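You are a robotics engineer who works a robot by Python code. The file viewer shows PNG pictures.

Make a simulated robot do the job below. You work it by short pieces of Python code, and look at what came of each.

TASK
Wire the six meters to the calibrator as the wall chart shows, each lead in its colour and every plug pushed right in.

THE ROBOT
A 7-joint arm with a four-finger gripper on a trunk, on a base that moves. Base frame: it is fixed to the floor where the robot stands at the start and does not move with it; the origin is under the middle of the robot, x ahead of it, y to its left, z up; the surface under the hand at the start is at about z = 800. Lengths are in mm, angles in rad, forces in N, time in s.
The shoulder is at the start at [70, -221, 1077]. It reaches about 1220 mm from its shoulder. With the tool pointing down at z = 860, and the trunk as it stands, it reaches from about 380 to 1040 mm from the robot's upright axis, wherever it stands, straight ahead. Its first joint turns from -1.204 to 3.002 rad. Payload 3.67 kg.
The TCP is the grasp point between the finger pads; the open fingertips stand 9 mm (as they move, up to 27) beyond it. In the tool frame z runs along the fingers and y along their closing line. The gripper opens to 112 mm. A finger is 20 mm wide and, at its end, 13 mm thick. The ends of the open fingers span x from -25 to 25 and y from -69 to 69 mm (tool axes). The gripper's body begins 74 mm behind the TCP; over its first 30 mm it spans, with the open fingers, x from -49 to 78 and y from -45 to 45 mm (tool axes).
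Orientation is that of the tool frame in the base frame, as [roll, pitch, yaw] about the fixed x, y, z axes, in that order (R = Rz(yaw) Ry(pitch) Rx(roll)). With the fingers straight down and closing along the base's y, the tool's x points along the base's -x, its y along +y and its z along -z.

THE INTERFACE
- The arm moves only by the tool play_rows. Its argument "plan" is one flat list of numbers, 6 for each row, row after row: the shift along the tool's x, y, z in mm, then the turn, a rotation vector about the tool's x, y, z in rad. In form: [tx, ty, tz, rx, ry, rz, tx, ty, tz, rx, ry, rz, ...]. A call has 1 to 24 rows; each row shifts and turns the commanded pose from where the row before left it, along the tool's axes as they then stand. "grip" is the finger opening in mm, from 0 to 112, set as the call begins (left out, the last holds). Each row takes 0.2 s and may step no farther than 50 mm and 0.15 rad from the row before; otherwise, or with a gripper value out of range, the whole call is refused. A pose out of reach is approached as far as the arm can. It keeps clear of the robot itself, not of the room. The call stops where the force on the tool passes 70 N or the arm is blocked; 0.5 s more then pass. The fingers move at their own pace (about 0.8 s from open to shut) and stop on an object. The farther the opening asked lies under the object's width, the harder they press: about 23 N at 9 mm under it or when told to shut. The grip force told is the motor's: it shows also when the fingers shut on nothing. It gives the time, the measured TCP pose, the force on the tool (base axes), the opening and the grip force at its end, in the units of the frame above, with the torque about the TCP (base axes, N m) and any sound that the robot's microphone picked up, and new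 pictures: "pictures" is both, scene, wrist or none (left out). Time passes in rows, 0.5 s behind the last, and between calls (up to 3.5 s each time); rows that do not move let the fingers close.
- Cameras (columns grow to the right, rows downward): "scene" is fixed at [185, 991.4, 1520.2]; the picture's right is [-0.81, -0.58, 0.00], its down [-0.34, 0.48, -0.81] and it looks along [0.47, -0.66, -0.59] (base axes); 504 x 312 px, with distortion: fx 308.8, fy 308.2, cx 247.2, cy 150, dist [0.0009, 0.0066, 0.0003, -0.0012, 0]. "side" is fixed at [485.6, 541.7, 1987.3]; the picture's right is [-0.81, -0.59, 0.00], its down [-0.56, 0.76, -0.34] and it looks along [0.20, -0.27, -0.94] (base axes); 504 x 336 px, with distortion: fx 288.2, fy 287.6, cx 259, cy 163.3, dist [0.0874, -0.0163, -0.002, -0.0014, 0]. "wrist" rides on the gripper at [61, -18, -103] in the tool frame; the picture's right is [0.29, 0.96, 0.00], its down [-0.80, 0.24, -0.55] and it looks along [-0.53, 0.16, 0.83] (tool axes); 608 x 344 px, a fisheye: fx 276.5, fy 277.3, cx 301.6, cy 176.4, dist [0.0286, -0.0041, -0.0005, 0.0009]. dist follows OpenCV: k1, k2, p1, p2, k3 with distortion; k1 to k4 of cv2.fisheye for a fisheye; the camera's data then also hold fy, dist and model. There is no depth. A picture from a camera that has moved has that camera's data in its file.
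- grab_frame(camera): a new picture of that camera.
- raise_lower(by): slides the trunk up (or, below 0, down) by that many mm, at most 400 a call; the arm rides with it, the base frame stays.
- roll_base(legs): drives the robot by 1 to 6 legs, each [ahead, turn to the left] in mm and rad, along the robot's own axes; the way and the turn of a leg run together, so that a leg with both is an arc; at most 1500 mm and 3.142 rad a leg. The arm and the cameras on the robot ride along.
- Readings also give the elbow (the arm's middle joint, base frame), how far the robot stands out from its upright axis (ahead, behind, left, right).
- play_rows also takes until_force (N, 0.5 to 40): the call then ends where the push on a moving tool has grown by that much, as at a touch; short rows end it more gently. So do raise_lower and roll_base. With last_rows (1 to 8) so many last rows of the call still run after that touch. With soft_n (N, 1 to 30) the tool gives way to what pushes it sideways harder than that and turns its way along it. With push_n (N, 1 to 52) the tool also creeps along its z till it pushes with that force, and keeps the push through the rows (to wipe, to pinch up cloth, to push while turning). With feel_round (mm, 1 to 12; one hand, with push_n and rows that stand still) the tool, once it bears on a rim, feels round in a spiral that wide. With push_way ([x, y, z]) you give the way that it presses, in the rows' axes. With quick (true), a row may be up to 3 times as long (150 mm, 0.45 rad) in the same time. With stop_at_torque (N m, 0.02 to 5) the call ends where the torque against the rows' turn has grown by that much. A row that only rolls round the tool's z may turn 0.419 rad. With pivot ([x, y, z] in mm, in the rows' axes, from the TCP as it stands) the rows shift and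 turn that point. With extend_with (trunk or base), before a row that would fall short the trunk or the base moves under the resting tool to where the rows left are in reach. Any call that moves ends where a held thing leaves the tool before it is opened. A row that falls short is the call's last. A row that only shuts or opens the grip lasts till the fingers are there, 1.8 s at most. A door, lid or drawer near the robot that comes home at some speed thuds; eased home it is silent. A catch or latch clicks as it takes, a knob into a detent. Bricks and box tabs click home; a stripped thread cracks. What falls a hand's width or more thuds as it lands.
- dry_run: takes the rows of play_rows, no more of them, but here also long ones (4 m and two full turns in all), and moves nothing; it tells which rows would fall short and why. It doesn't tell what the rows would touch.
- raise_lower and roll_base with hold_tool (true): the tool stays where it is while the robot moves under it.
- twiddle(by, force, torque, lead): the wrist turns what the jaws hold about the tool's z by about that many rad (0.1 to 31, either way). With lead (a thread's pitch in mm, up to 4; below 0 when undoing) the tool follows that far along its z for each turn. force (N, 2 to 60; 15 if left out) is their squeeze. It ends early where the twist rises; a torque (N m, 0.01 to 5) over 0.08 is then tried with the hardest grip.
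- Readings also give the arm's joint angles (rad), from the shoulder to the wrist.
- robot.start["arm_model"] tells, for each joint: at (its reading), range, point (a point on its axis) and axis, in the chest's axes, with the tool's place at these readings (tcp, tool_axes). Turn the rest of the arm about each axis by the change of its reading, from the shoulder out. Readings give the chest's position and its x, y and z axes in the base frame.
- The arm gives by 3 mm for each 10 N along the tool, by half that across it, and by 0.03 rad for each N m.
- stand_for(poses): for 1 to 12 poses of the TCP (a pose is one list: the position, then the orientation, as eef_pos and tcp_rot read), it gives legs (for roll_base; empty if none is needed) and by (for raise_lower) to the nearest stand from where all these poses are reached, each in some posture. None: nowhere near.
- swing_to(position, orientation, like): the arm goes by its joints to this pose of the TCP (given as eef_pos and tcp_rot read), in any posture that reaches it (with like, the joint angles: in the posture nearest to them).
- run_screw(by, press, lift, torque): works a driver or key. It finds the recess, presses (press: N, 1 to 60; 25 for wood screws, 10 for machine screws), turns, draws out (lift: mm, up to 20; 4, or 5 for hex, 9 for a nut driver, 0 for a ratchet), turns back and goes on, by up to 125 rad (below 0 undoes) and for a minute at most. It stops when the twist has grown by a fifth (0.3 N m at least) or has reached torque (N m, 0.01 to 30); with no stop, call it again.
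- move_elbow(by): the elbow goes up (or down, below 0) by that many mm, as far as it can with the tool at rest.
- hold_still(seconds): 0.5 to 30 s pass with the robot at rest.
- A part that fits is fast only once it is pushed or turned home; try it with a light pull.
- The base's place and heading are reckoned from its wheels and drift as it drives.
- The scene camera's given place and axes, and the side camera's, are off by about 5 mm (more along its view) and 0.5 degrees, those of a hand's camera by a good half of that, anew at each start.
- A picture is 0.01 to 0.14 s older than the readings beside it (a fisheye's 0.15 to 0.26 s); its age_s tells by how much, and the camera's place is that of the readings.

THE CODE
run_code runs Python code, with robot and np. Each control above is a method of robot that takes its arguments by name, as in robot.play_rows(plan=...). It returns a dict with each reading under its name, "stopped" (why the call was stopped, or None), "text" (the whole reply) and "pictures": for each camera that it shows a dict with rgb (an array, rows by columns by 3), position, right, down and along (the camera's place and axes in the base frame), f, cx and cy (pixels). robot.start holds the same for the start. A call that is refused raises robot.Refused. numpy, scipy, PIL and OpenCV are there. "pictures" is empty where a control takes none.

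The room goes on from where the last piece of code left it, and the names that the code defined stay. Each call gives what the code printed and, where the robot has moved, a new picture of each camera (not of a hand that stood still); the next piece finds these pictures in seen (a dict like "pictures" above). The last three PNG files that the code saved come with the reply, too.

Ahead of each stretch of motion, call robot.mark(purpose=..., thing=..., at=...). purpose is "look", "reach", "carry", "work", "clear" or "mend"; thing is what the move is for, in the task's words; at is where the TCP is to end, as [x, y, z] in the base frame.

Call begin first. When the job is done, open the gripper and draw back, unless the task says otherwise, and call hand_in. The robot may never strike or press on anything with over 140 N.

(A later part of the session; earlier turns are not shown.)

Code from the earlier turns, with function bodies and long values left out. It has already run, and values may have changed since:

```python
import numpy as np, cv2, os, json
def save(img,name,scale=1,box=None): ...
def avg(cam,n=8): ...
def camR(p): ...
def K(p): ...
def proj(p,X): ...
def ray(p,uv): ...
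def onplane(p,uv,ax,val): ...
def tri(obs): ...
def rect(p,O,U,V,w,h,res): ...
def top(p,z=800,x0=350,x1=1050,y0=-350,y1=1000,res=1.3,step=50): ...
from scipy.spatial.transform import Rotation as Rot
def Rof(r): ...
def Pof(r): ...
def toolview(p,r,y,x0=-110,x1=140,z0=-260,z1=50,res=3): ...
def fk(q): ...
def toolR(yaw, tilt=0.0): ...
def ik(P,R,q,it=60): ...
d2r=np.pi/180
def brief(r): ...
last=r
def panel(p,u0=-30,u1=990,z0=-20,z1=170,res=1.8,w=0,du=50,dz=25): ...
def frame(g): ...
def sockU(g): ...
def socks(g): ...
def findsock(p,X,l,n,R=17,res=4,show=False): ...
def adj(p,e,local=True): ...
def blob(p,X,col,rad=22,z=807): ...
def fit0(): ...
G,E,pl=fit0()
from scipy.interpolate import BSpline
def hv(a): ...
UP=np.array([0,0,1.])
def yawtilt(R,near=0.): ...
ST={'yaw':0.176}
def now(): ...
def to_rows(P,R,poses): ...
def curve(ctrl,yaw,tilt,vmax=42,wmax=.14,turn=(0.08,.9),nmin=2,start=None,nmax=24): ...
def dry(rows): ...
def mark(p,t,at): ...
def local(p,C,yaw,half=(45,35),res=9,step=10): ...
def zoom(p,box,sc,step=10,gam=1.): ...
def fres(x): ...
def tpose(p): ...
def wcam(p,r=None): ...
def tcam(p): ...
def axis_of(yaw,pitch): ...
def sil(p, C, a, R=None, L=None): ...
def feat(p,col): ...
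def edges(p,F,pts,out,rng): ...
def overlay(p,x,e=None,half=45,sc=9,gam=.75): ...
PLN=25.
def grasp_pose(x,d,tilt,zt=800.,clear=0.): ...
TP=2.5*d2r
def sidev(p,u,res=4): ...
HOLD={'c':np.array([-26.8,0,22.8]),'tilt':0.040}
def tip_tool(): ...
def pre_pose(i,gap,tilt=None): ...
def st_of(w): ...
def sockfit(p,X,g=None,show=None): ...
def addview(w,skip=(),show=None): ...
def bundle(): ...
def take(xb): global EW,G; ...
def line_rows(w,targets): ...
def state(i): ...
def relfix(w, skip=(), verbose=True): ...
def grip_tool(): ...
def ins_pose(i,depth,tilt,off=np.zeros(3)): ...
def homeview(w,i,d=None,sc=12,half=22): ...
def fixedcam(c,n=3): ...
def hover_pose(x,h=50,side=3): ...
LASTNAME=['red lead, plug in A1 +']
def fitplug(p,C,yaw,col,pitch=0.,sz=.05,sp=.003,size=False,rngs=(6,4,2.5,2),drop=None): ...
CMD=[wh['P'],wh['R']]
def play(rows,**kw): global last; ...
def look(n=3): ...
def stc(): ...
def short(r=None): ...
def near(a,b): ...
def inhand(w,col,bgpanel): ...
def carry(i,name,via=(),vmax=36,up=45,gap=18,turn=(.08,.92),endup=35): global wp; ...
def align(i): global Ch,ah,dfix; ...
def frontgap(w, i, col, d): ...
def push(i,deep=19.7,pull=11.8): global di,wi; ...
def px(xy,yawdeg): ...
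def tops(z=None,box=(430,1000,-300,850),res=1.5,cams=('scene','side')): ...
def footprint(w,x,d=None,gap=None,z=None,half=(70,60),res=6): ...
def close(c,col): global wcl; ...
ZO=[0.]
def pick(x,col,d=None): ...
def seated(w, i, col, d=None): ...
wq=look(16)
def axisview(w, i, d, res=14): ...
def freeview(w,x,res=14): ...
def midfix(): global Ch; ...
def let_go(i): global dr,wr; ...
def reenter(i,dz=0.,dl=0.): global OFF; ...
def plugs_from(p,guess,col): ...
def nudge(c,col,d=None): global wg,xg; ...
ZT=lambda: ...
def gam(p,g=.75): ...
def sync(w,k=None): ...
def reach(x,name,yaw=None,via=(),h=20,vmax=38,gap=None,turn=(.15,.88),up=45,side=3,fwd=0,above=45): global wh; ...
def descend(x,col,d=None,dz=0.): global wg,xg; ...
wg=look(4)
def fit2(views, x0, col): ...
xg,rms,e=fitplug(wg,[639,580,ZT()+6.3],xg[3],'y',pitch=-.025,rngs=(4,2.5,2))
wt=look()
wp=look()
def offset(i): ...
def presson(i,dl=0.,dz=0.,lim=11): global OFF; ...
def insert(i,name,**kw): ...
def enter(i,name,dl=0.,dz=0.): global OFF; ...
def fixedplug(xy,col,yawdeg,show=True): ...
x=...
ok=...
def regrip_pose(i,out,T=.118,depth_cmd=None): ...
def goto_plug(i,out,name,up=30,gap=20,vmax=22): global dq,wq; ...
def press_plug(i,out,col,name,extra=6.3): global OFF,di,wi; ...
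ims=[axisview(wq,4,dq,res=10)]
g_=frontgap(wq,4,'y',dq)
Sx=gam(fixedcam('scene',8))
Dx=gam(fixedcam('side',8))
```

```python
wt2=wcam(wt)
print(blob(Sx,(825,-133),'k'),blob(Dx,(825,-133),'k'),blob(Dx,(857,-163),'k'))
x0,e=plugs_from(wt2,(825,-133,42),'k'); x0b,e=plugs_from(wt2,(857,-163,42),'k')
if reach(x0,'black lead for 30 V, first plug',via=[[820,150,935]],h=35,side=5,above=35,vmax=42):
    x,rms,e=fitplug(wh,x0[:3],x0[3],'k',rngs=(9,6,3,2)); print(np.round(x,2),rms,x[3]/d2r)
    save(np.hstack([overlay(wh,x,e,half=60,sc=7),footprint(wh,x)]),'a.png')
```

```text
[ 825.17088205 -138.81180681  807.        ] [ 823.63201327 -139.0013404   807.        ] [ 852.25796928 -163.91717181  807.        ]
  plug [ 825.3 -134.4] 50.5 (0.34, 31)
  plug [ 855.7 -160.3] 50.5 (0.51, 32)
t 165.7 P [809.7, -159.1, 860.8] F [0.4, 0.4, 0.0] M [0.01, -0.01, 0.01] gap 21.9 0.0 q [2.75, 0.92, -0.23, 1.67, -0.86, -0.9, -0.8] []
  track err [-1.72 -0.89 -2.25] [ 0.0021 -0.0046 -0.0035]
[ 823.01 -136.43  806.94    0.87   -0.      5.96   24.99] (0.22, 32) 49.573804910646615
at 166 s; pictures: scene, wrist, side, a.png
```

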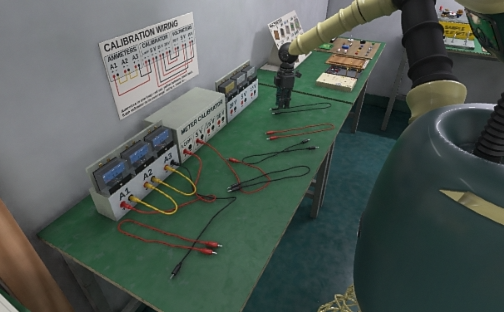

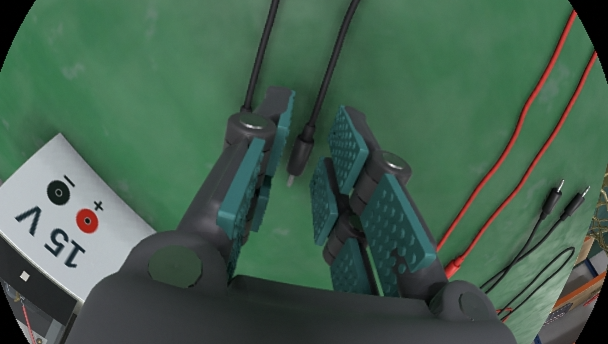

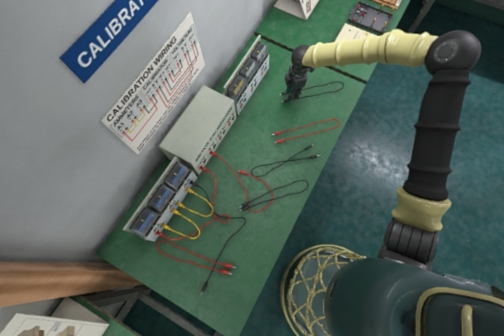

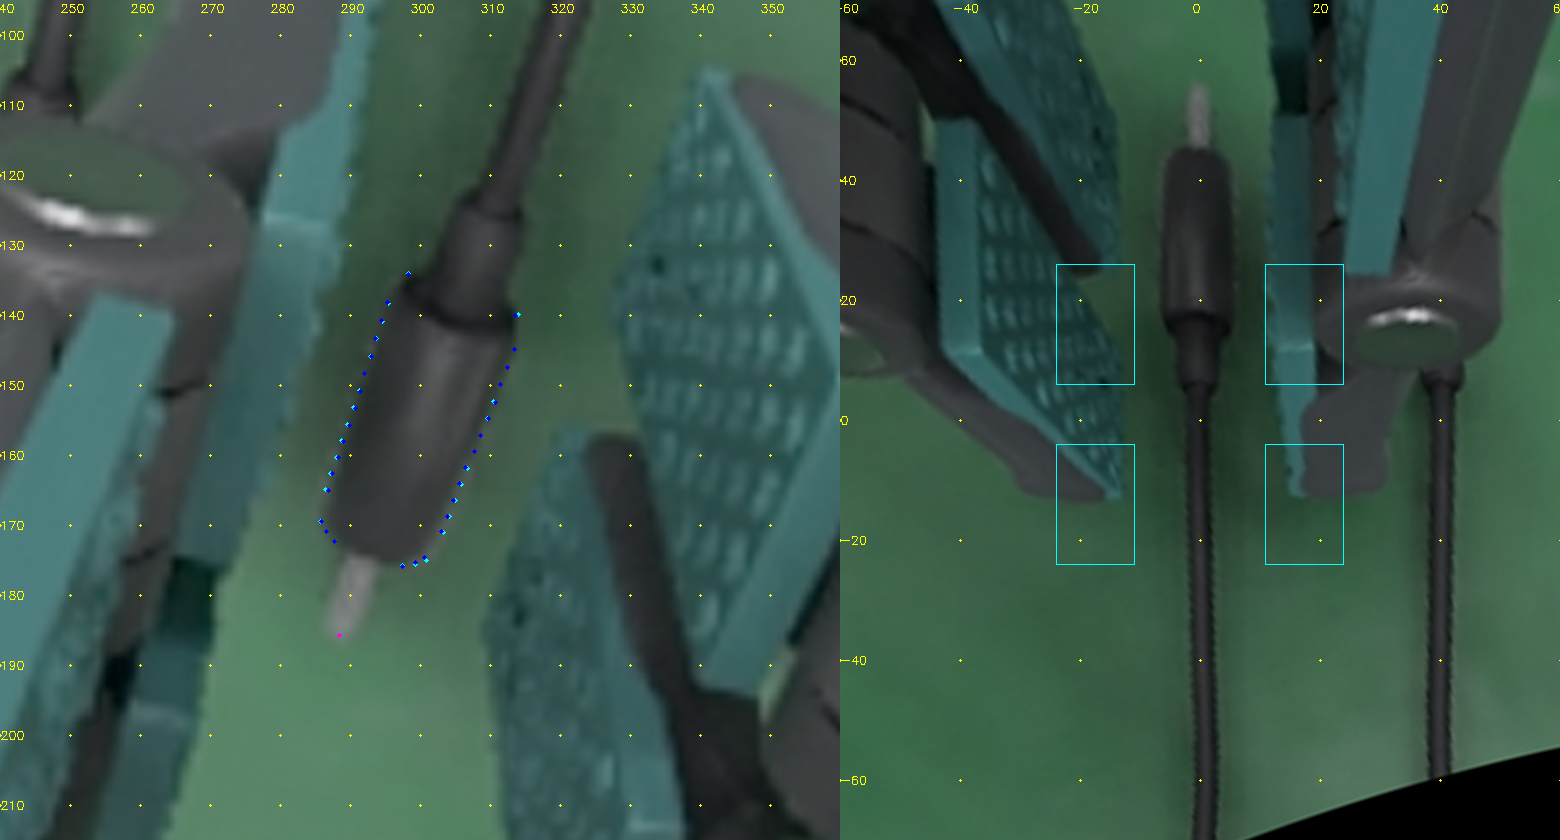

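```python
def plug_in(i,name,**kw):
    if not carry(i,name.replace(' into ',' to '),**kw): return False
    ims=[cv2.resize(align(i),(469,528))]; sync(wp,0); ok=False
    if abs(Ch[0]-HOLD['c'][0])<3.2 and np.linalg.norm(dfix)<3.5:
        ok,im2=insert(i,name); ims+=im2
    save(np.hstack(ims),'a.png'); return ok
if pick(x,'k'):
    plug_in(13,'black lead, plug into calibrator 30 V -',vmax=28,up=45,endup=25)
```

```text
t 167.0 P [806.0, -157.1, 828.0] F [0.1, -0.5, 0.4] M [-0.01, 0.05, -0.01] gap 21.9 0.1 q [2.7, 0.93, -0.23, 1.68, -0.87, -0.85, -0.78] []
  plug in tool [-25.5   -0.82  22.56] (0.18, 30) dyaw -0.013 z 828.23 aim 828.21
t 167.9 P [805.8, -156.9, 828.1] F [-0.1, 0.1, 0.0] M [0.0, 0.02, 0.03] gap 12.4 23.2 q [2.7, 0.93, -0.23, 1.68, -0.87, -0.85, -0.78] []
  held [-25.5    0.    22.82] 0.049 zoff 0.08 fz 0.11 by picture [-25.43  -0.68  22.82] [-0.999 -0.003  0.049]
t 171.1 P [886.9, 90.6, 863.7] F [-1.1, -0.2, 0.1] M [0.0, -0.01, 0.0] gap 12.4 22.9 q [2.48, 0.47, -0.04, 1.73, -0.51, -0.7, 0.11] []
  seen ['L-', 'C5+', 'C5-', 'C30-', 'V30+', 'V30-', 'V5+', 'V5-'] shift n/l/z [-0.93  0.08 -0.08] res px 0.13
  in hand [-25.64  -0.96  22.83] [-0.999  0.     0.049] was [-25.5    0.    22.82]
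  track err [0.68 1.   1.05] [-0.0005 -0.0018  0.0027]
t 174.1 P [905.5, 92.3, 864.0] F [-2.2, -1.0, 1.0] M [-0.04, 0.01, -0.02] gap 12.4 22.7 q [2.44, 0.47, -0.02, 1.67, -0.5, -0.72, 0.1] []
  seen ['L-', 'C5+', 'C5-', 'C15+', 'V30+', 'V30-', 'V5+', 'V5-'] shift n/l/z [-0.74 -0.15  0.92] res px 0.34
  tip in/right/up [ 1.43 -0.67  1.13] F [-2.3  0.7  1. ]
t 176.2 P [915.8, 94.6, 860.2] F [3.2, -1.8, -1.6] M [-0.05, 0.06, -0.1] gap 12.4 22.3 q [2.45, 0.47, -0.03, 1.7, -0.54, -0.61, 0.13] ['heard: snap']
  seen ['L+', 'L-', 'C5+', 'C5-', 'C15+', 'V30+', 'V30-', 'V5+', 'V5-'] shift n/l/z [-0.43  0.42  1.4 ] res px 0.33
  T 0.142 tip in/right/up [13.2  -0.78  2.96] F [ 3.   2.2 -1.6] Ml -0.066 shoulder gap (np.float64(0.36), np.float64(10.1), np.float64(5.7), 22)
at 176 s; pictures: scene, wrist, side, a.png
```

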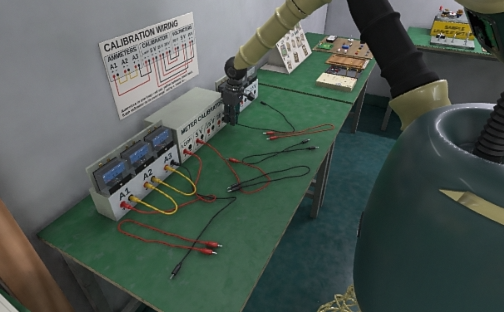

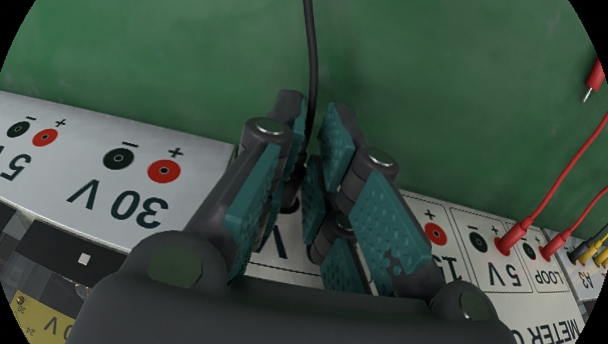

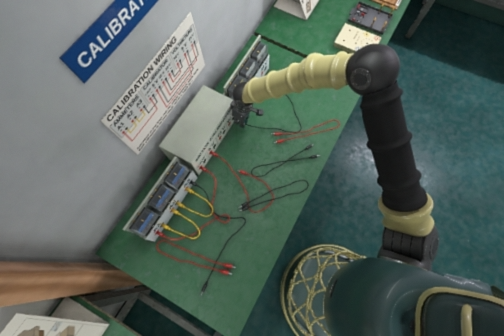

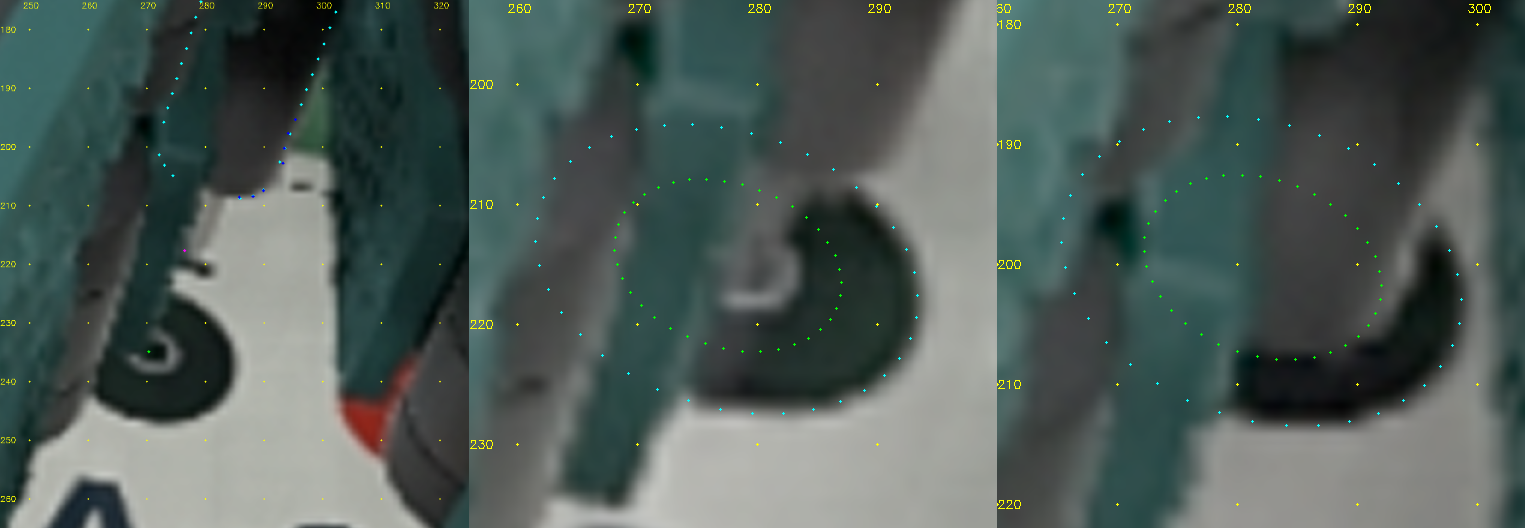

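```python
D_=14.
im=let_go(13); save(im,'a.png')
Sx=gam(fixedcam('scene',8)); Dx=gam(fixedcam('side',8))
save(np.hstack([top(Sx,806,520,980,-280,160,2),top(Dx,806,520,980,-280,160,2)]),'b.png')
```

```text
t 177.2 P [915.3, 93.8, 862.5] F [0.2, -0.8, -0.1] M [-0.01, 0.0, 0.0] gap 22.2 0.1 q [2.45, 0.47, -0.03, 1.7, -0.54, -0.62, 0.13] []
  seen ['L+', 'L-', 'C5+', 'C5-', 'C15+', 'V30+', 'V30-', 'V5+', 'V5-'] shift n/l/z [-0.61 -0.59  0.25] res px 0.21
  released gap (np.float64(0.26), np.float64(10.0), np.float64(5.7), 20)
C30- view from normal 44.0 e1 l/z [0.15 0.99] e2 l/z [ 0.99 -0.15] dist 164
at 177 s; pictures: scene, wrist, side, a.png, b.png
```

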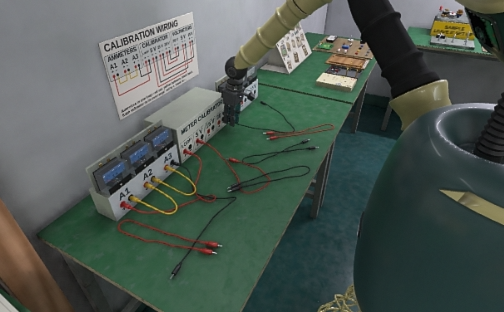

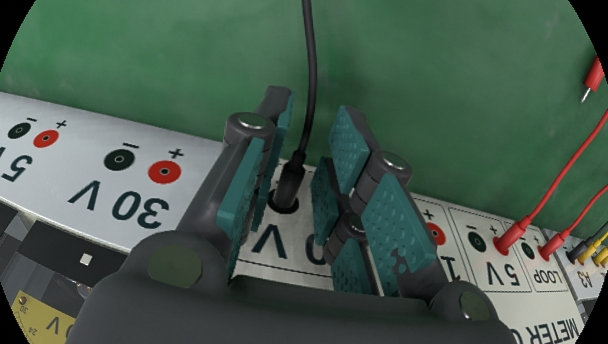

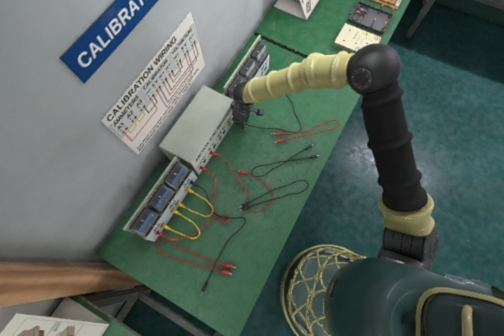

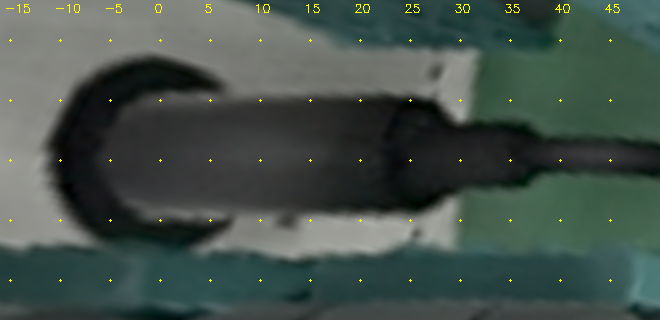

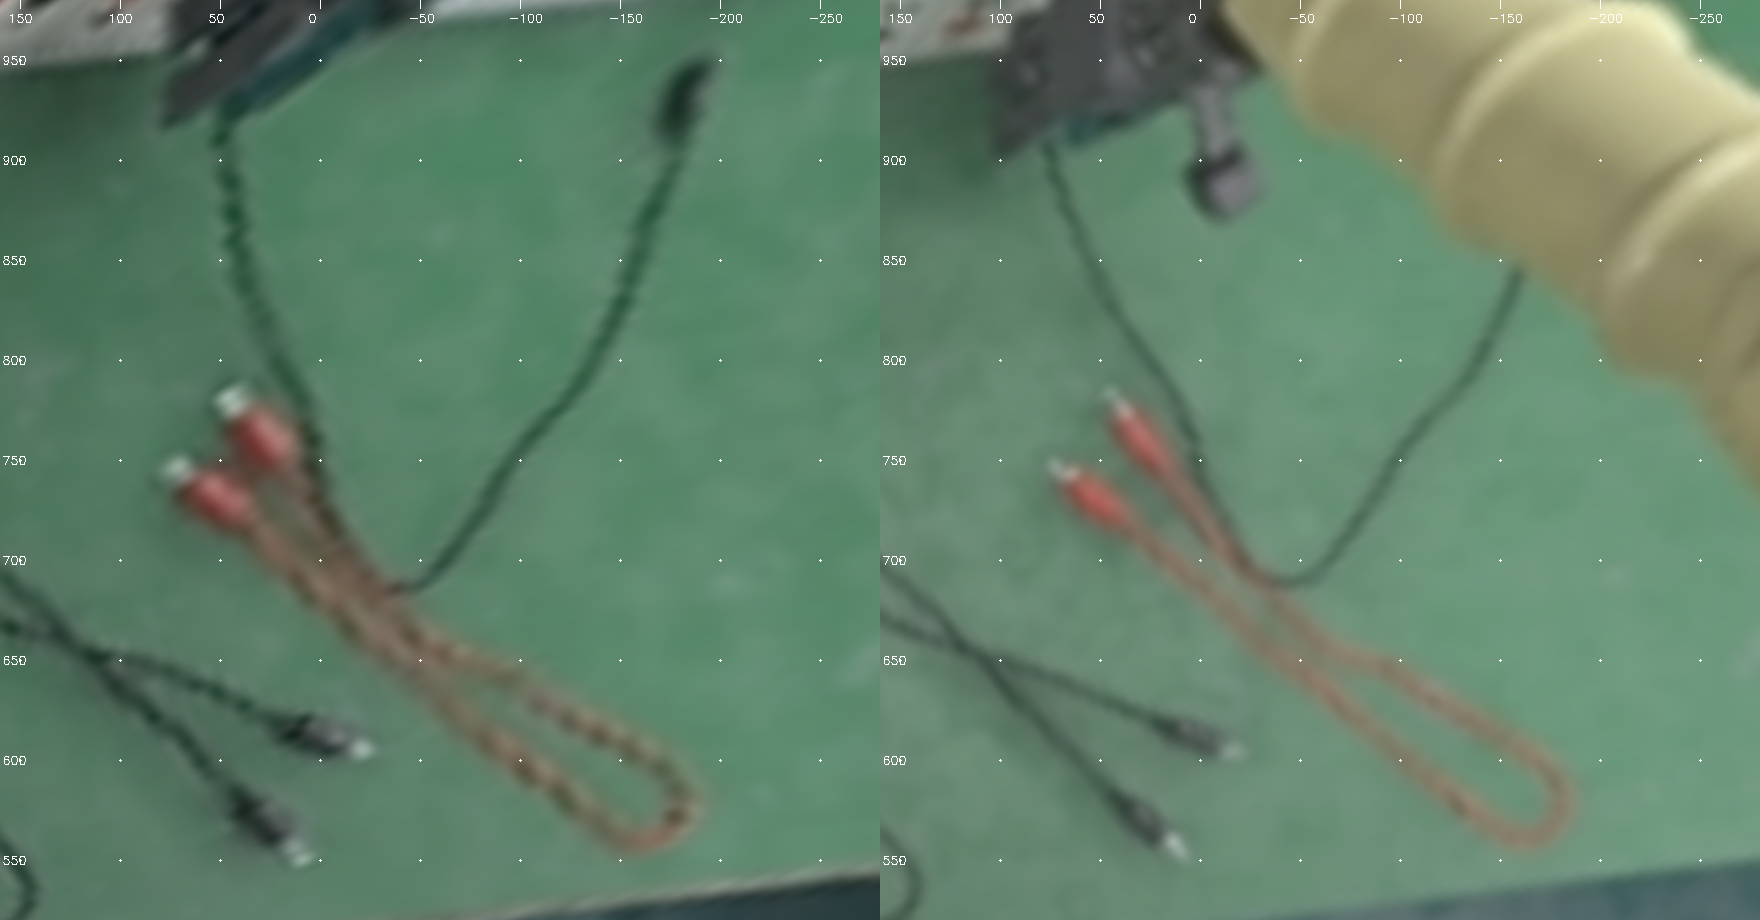

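```python
print(blob(fixedcam('scene',6),(929,-183),'k'))
x0=px((930,-182),-20)
if reach(x0,'black lead for 30 V, second plug',via=[[880,-60,915]],h=38,side=6,above=30,vmax=32,up=35):
    x,rms,e=fitplug(wh,x0[:3],x0[3],'k',rngs=(10,6,3,2)); print(np.round(x,2),rms,x[3]/d2r)
    save(np.hstack([overlay(wh,x,e,half=60,sc=7),footprint(wh,x)]),'a.png')
```

```text
[ 930.00723985 -180.70332924  807.        ]
t 181.1 P [900.9, -178.7, 866.7] F [-0.2, -0.1, 0.7] M [0.02, 0.01, -0.02] gap 22.2 0.0 q [2.47, 0.7, -0.25, 1.41, -0.44, -0.85, 0.15] []
  track err [-1.   -0.46  0.31] [ 0.0052  0.     -0.0025]
[ 932.04 -182.87  806.94   -0.2    -0.      5.98   25.  ] (0.21, 32) -11.174400542857416
at 181 s; pictures: scene, wrist, side, a.png
```

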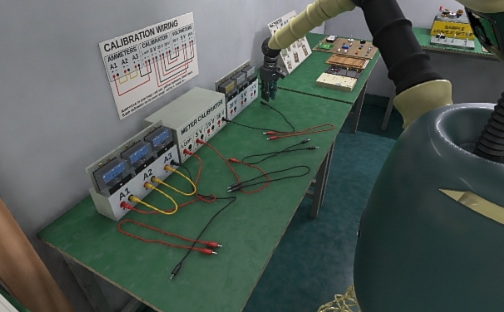

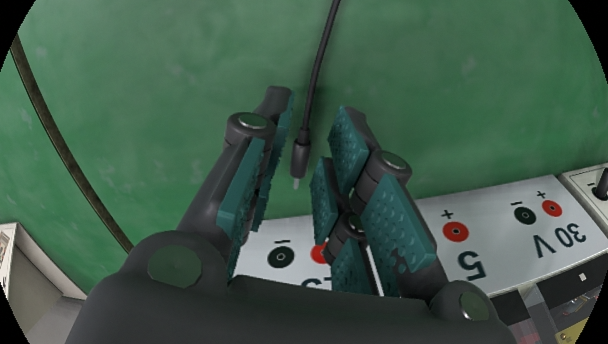

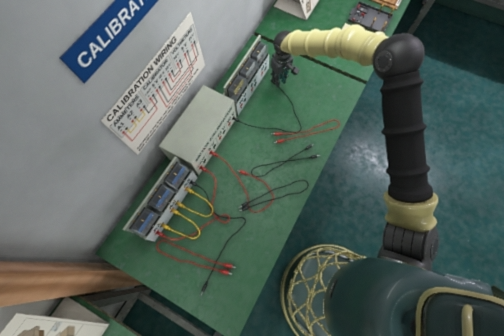

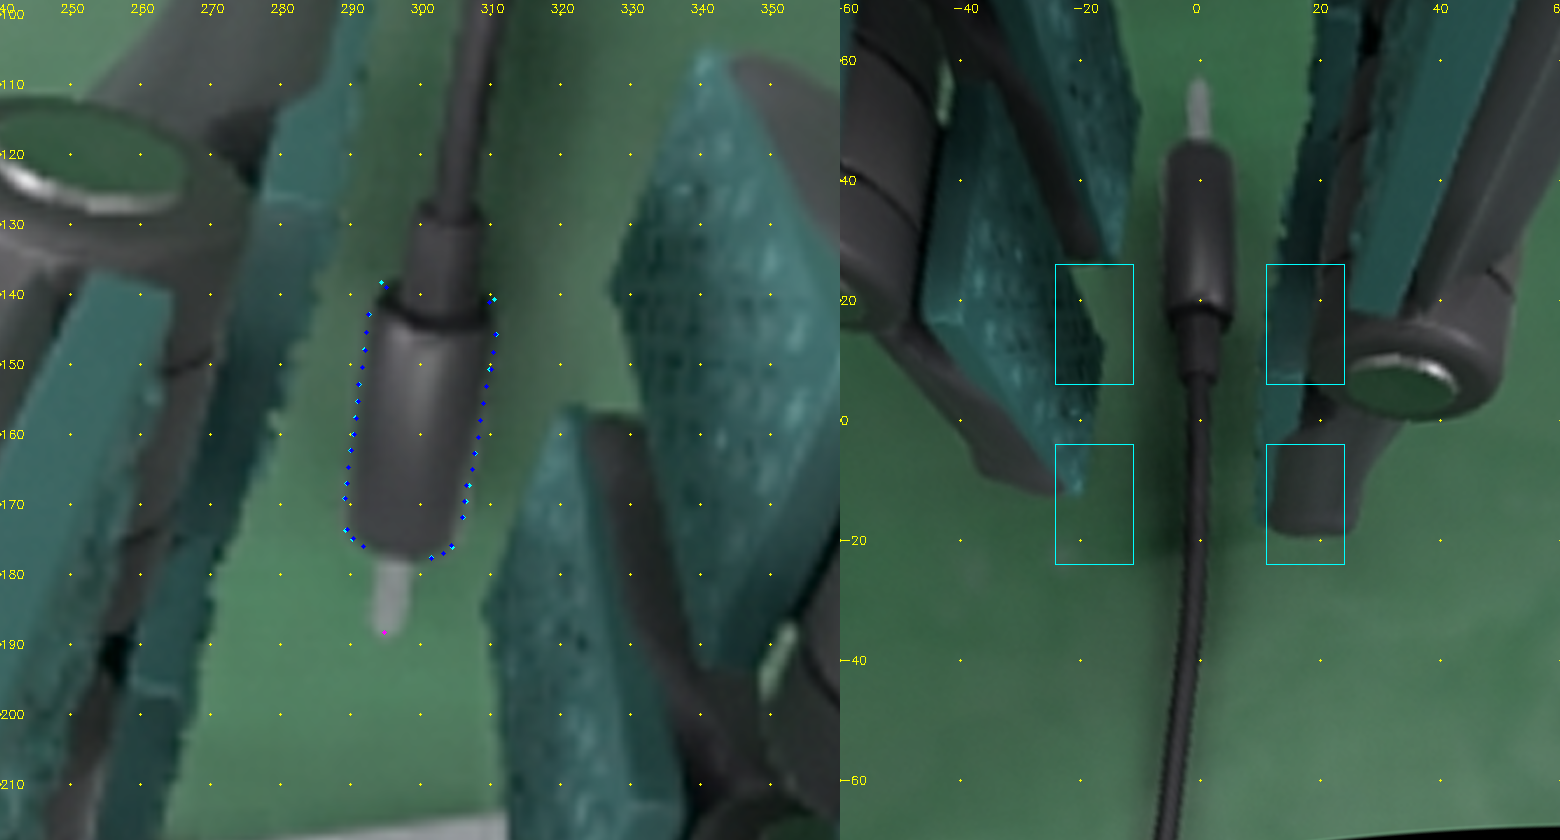

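```python
def curve2(ctrl,yaws,tilt,vmax=30,wmax=.14):
    # like curve, with the heading passing through several values
    rows,ps=curve(ctrl,yaws[-1],tilt,vmax=vmax,start=stc(),nmin=int(np.sum(np.abs(np.diff([stc()[2]]+list(yaws))))/wmax*1.5)+1)
    y0,t0=stc()[2:]; N=len(ps); t=np.arange(1,N+1)/N; C=np.array([y0,y0]+list(yaws)+[yaws[-1]]); k=3
    yy=BSpline(np.r_[np.zeros(k),np.linspace(0,1,len(C)-k+1),np.ones(k)],C,k)(t)
    ps=[(p,toolR(y,t0+(tilt-t0)*a)) for (p,_),y,a in zip(ps,yy,t)]
    return np.array(to_rows(CMD[0],CMD[1],ps)).reshape(-1,6),ps
def finish(i,name):
    global wp
    short(); wp=look(); ims=[cv2.resize(align(i),(469,528))]; sync(wp,0); ok=False
    if abs(Ch[0]-HOLD['c'][0])<3.2 and np.linalg.norm(dfix)<3.5:
        ok,im2=insert(i,name); ims+=im2
    save(np.hstack(ims),'a.png'); return ok
if pick(x,'k'):
    o,l,n=frame(G); Pp,Rp=pre_pose(15,18); P0=CMD[0]
    rows,ps=curve2([P0+UP*110,[880,-190,1020],[865,-110,960],Pp-n*35+UP*20,Pp-n*12,Pp],[.5,.7,G[2]],HOLD['tilt'],vmax=26)
    print(len(rows),np.abs(rows[:,3:]).max(),dry(rows))
    mark('carry','black lead, plug to meter 30 V -',Pp); play(rows)
    finish(15,'black lead, plug into meter 30 V -')
    Sx=gam(fixedcam('scene',8)); Dx=gam(fixedcam('side',8))
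    save(np.hstack([top(Sx,806,520,980,-280,160,2),top(Dx,806,520,980,-280,160,2)]),'b.png')
```

```text
t 182.3 P [903.8, -176.1, 829.2] F [0.1, -0.2, -0.3] M [-0.02, -0.01, -0.01] gap 22.2 0.1 q [2.41, 0.73, -0.21, 1.4, -0.49, -0.82, 0.02] []
  plug in tool [-26.4    0.11  22.89] (0.17, 30) dyaw -0.006 z 828.74 aim 828.21
t 183.0 P [903.9, -176.5, 829.0] F [-0.1, -0.2, 2.0] M [0.02, -0.04, -0.01] gap 12.4 23.0 q [2.41, 0.73, -0.21, 1.4, -0.49, -0.82, 0.02] []
  held [-26.27   0.    22.63] 0.042 zoff 0.85 fz 2.0 by picture [-27.1   -0.65  22.67] [-0.999 -0.002  0.042]
19 0.11664888452529643 every row is in reach
t 187.9 P [897.1, -16.9, 862.2] F [0.0, 0.5, -0.3] M [0.0, -0.01, 0.02] gap 12.4 22.6 q [2.48, 0.6, -0.1, 1.62, -0.55, -0.77, -0.02] []
  seen ['C15+', 'C15-', 'C30+', 'V30-', 'V5+', 'V5-', 'V15+', 'V15-'] shift n/l/z [ 1.03 -1.37  0.75] res px 0.24
  in hand [-27.24  -0.91  22.67] [-0.999  0.001  0.042] was [-26.27   0.    22.63]
  track err [-1.32 -1.08 -1.15] [-0.0014  0.0032 -0.003 ]
t 189.7 P [918.5, -12.3, 862.7] F [-1.6, 0.8, -0.4] M [-0.01, -0.02, -0.01] gap 12.4 22.9 q [2.44, 0.59, -0.07, 1.56, -0.54, -0.8, -0.03] []
  seen ['C5-', 'C15+', 'C15-', 'C30+', 'V5+', 'V5-', 'V15+', 'V15-'] shift n/l/z [-1.57 -0.01  0.36] res px 0.46
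  tip in/right/up [ 1.84 -0.33  0.33] F [-1.5 -1.  -0.4]
t 191.8 P [928.7, -10.6, 860.5] F [2.2, 2.8, -0.1] M [0.01, 0.02, 0.03] gap 12.4 22.9 q [2.45, 0.6, -0.08, 1.58, -0.55, -0.72, -0.03] ['heard: snap']
  seen ['C5-', 'C15+', 'C15-', 'C30+', 'C30-', 'V5+', 'V5-', 'V15+', 'V15-'] shift n/l/z [-0.54  0.54  0.11] res px 0.15
  T 0.108 tip in/right/up [14.65 -0.31  1.52] F [ 2.5 -2.5 -0.1] Ml -0.019 shoulder gap (np.float64(1.05), np.float64(10.0), np.float64(4.9), 20)
at 192 s; pictures: scene, wrist, side, a.png, b.png
```

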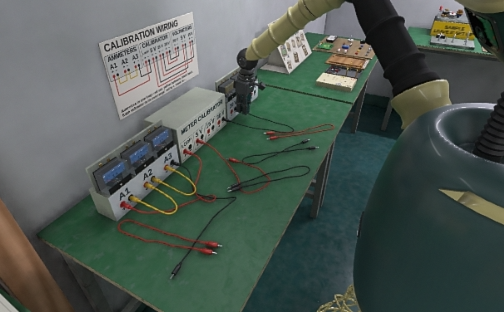

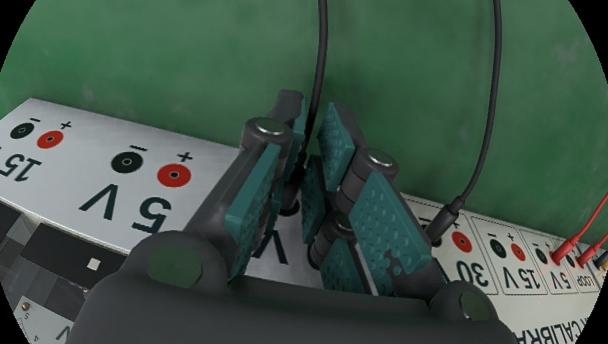

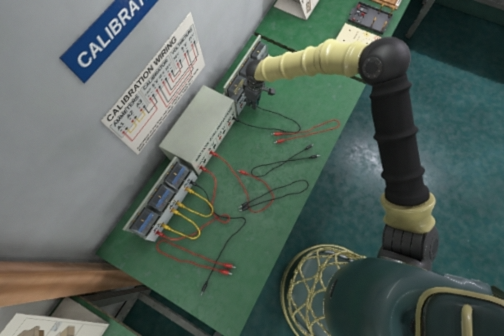

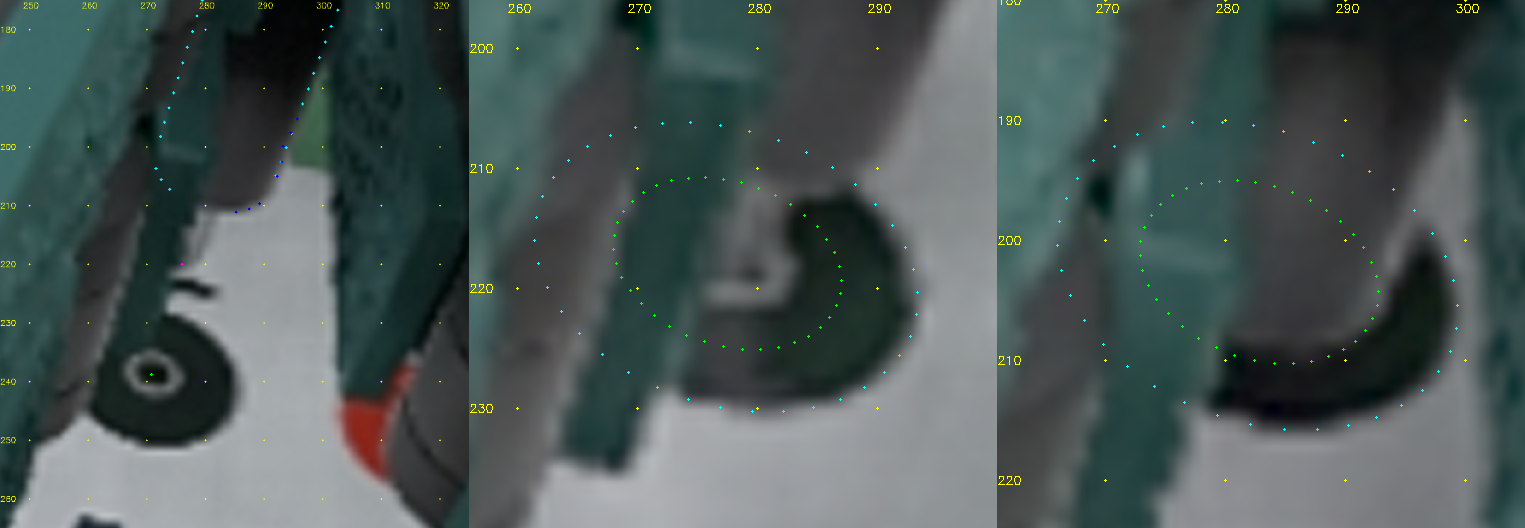

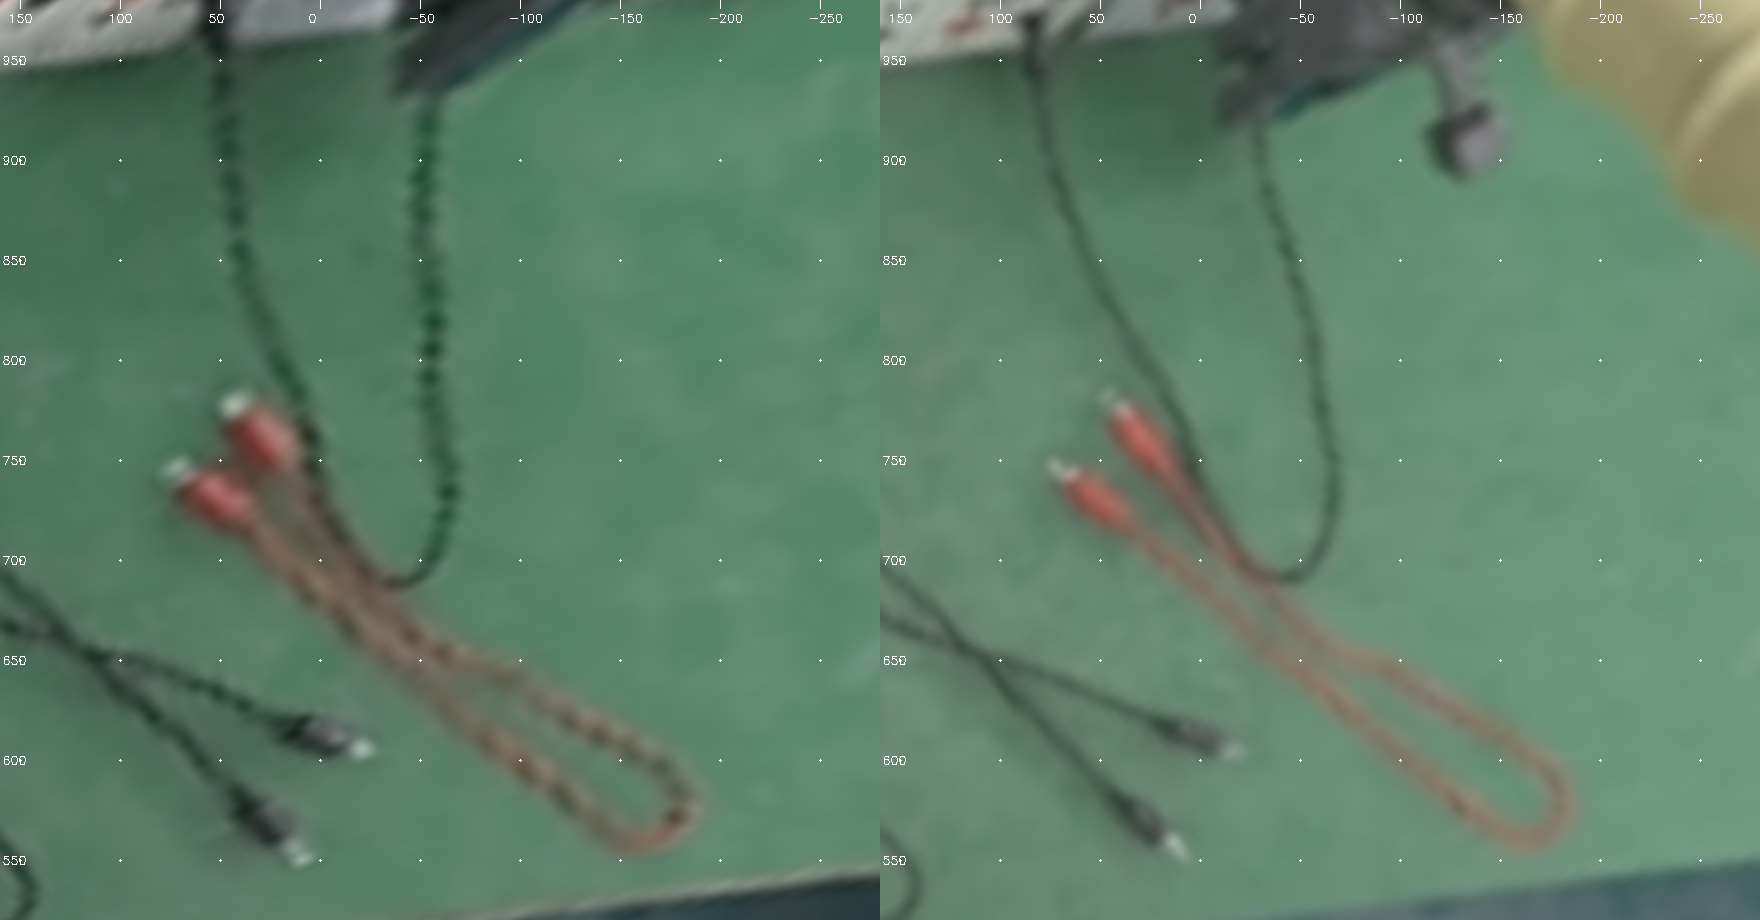

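```python
def again(i,extra=6.8,dT=.01,dz=0.):
    global wi,di
    o,l,n=frame(G); F=np.array(last['wrist_force']); R1=CMD[1]@Rot.from_rotvec([0,-dT,0]).as_matrix()
    if yawtilt(R1)[1]<yawtilt(CMD[1])[1]: R1=CMD[1]@Rot.from_rotvec([0,dT,0]).as_matrix()
    gp,_=grip_tool(); Pn=CMD[0]+CMD[1]@gp-R1@gp+n*.37*(F@n)+l*.2*(F@l)+UP*dz
    mark('work',LASTNAME[0],Pn); play(to_rows(CMD[0],CMD[1],[(Pn+n*a,R1) for a in(2.5,5,extra,extra,3,0)])); short()
    wi=look(); di,ob=relfix(wi,skip=(i,)); print('  gap',frontgap(wi,i,HOLD['col'],di))
again(15,dz=.5)
im=let_go(15); save(im,'a.png',1.5)
```

```text
t 193.3 P [928.5, -10.4, 860.3] F [1.3, -0.1, -1.0] M [-0.03, 0.09, -0.05] gap 12.4 23.2 q [2.45, 0.6, -0.08, 1.58, -0.55, -0.71, -0.02] []
  seen ['C5-', 'C15+', 'C15-', 'C30+', 'C30-', 'V5+', 'V5-', 'V15+', 'V15-'] shift n/l/z [ 0.14 -0.05  0.64] res px 0.27
  gap (np.float64(0.76), np.float64(10.0), np.float64(5.2), 23)
t 193.9 P [926.4, -11.6, 861.9] F [-0.2, 0.4, -0.3] M [-0.02, 0.01, -0.02] gap 21.9 0.0 q [2.45, 0.6, -0.08, 1.58, -0.55, -0.71, -0.02] []
  seen ['C5-', 'C15+', 'C15-', 'C30+', 'V5+', 'V5-', 'V15+', 'V15-'] shift n/l/z [ 0.08 -0.27  0.13] res px 0.36
  released gap (np.float64(0.77), np.float64(10.1), np.float64(5.3), 14)
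V30- view from normal 44.8 e1 l/z [0.16 0.99] e2 l/z [ 0.99 -0.16] dist 163
at 194 s; pictures: scene, wrist, side, a.png
```

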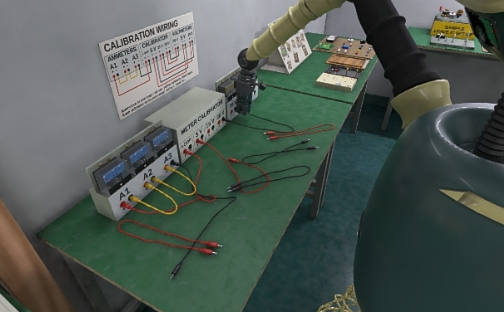

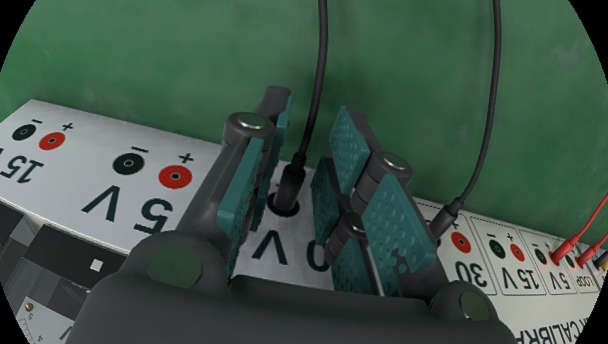

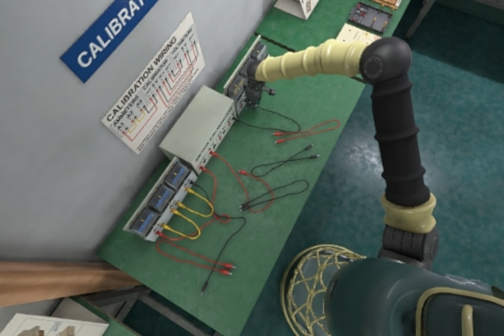

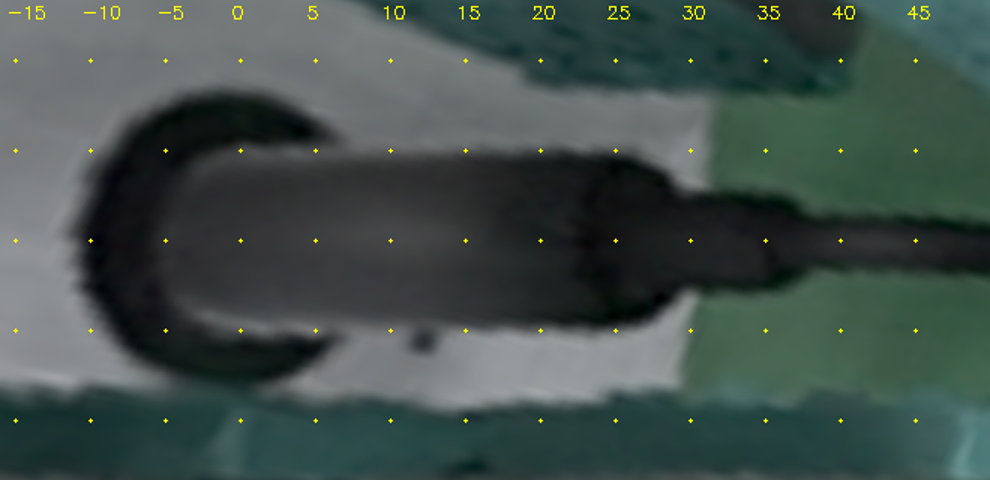

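```python
x0=fixedplug(np.array([731,52]),'r',50)
if reach(x0,'red lead for 15 V, first plug',via=[[790,10,920]],h=42,side=6,above=30,vmax=30,up=35):
    x,rms,e=fitplug(wh,x0[:3],x0[3],'r',rngs=(10,6,3,2)); print(np.round(x,2),rms,x[3]/d2r)
    save(np.hstack([overlay(wh,x,e,half=60,sc=7),footprint(wh,x)]),'a.png')
```

```text
blobs [730.77413115  51.11679024 807.        ] [729.73725176  51.44171393 807.        ]
t 196.7 P [718.9, 25.4, 870.5] F [0.2, -0.5, 0.2] M [0.0, 0.02, 0.01] gap 21.9 0.0 q [2.81, 0.7, -0.22, 2.1, -0.89, -0.67, -0.44] []
  track err [ 0.13 -1.65  0.02] [-0.0007 -0.0045  0.0012]
[732.35  54.71 806.94   0.9   -0.     6.    24.99] (0.17, 32) 51.455255136702235
at 197 s; pictures: scene, wrist, side, a.png
```

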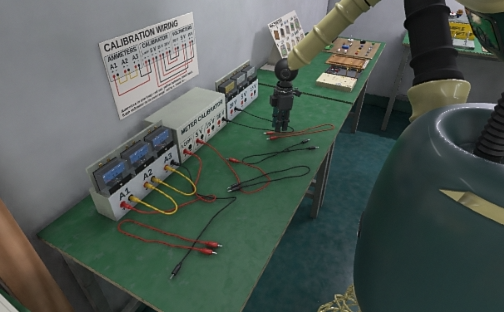

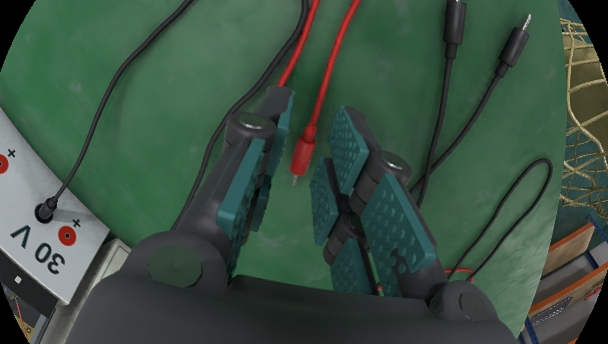

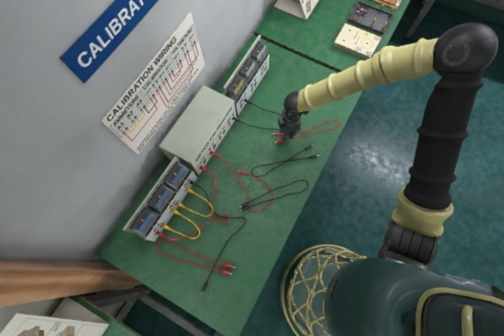

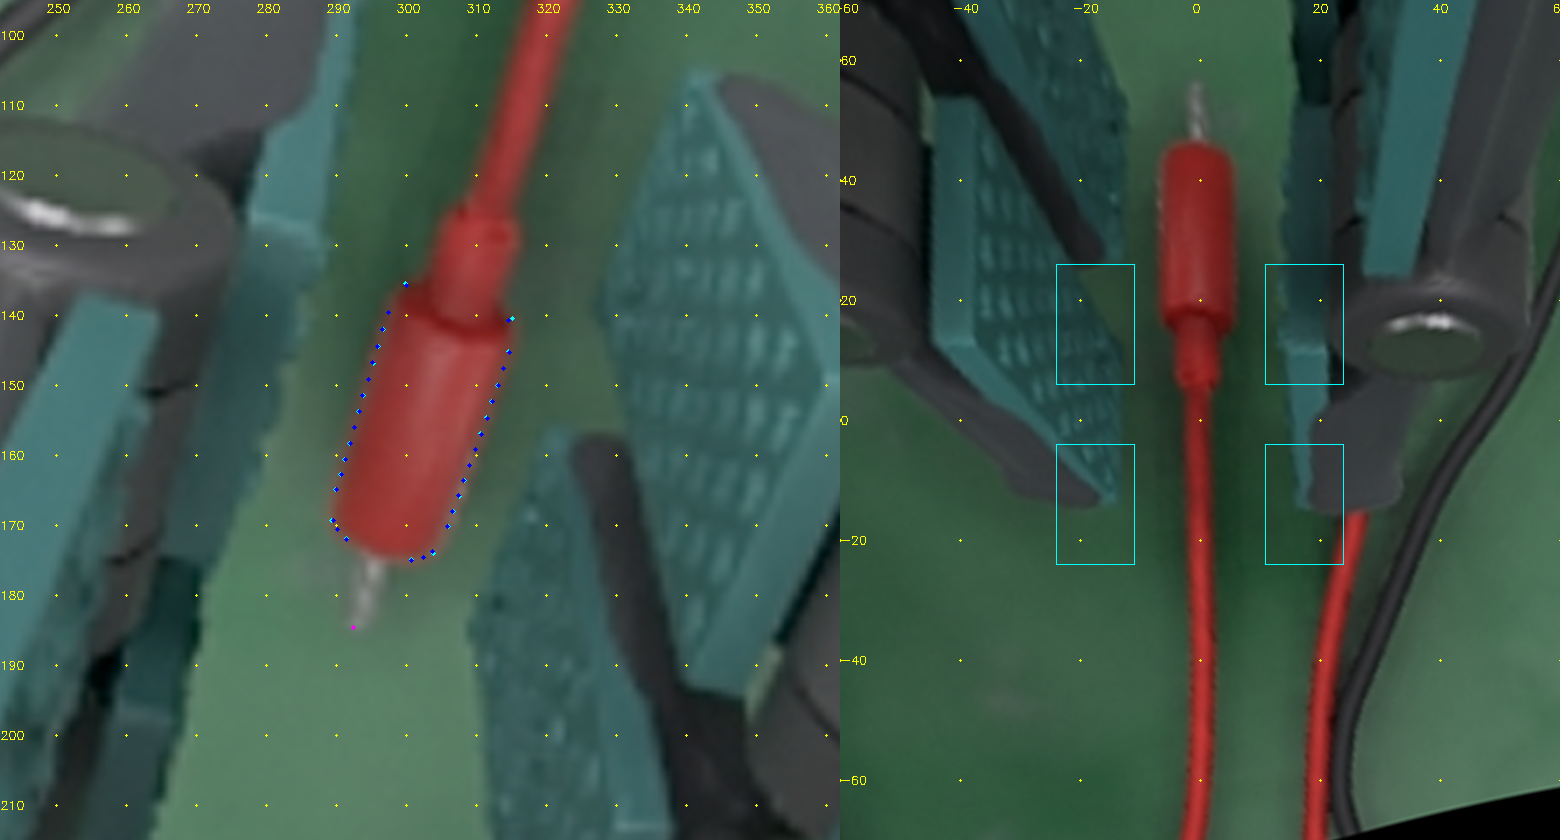

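```python
def descend(x,col,d=None,dz=0.,gap=None,side=0.):
    global wg,xg
    Pg,Rg=grasp_pose(x,d or D_,TP,ZT()); Pg=Pg+UP*(dz+.3)+Rg[:,1]*side; h=CMD[0][2]-Pg[2]
    rows,ps=curve([Pg+UP*h*.5,Pg],near(x[3],ST['yaw']),TP,vmax=14 if h>30 else 9,start=stc(),turn=(0,.65))
    play(rows,**({'grip':gap} if gap else {})); short(); wg=look()
    xg,rms,e=fitplug(wg,x[:3],x[3],col,pitch=x[4],rngs=(4,2.5,2))
    c=wg['R'].T@(xg[:3]-wg['P']); print('  plug in tool',np.round(c,2),rms,'dyaw',round(near(xg[3]-yawtilt(wg['R'])[0],0),3),'z',round(wg['P'][2],2),'aim',round(Pg[2],2))
    return c,e
def pick(x,col,d=None,**kw):
    c,e=descend(x,col,d,**kw); ZO[0]=wg['P'][2]-CMD[0][2]
    if last['wrist_force'][2]>5 or abs(c[1])>4 or abs(c[0]+25+(d or D_)-PLN/2)>2.6:
        print('CHECK'); save(overlay(wg,xg,e,half=70,sc=6),'b.png'); return False
    return close(c,col)
def both(box,res=2):
    return np.hstack([top(gam(fixedcam(c,6)),806,*box,res) for c in('scene','side')])
if pick(x,'r',gap=18,side=1.2):
    plug_in(18,'red lead, plug into meter 15 V +',via=[[790,-80,950]],vmax=26,up=90,endup=30)
    save(both((520,980,-280,160)),'b.png')
```

```text
t 198.0 P [713.3, 33.8, 827.3] F [0.6, -1.3, 0.8] M [0.0, 0.02, 0.0] gap 17.9 0.0 q [2.72, 0.68, -0.21, 2.1, -0.92, -0.6, -0.42] []
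  plug in tool [-23.11  -1.7   21.5 ] (0.45, 20) dyaw 0.004 z 827.6 aim 828.21
CHECK
at 198 s; pictures: scene, wrist, side, b.png
```

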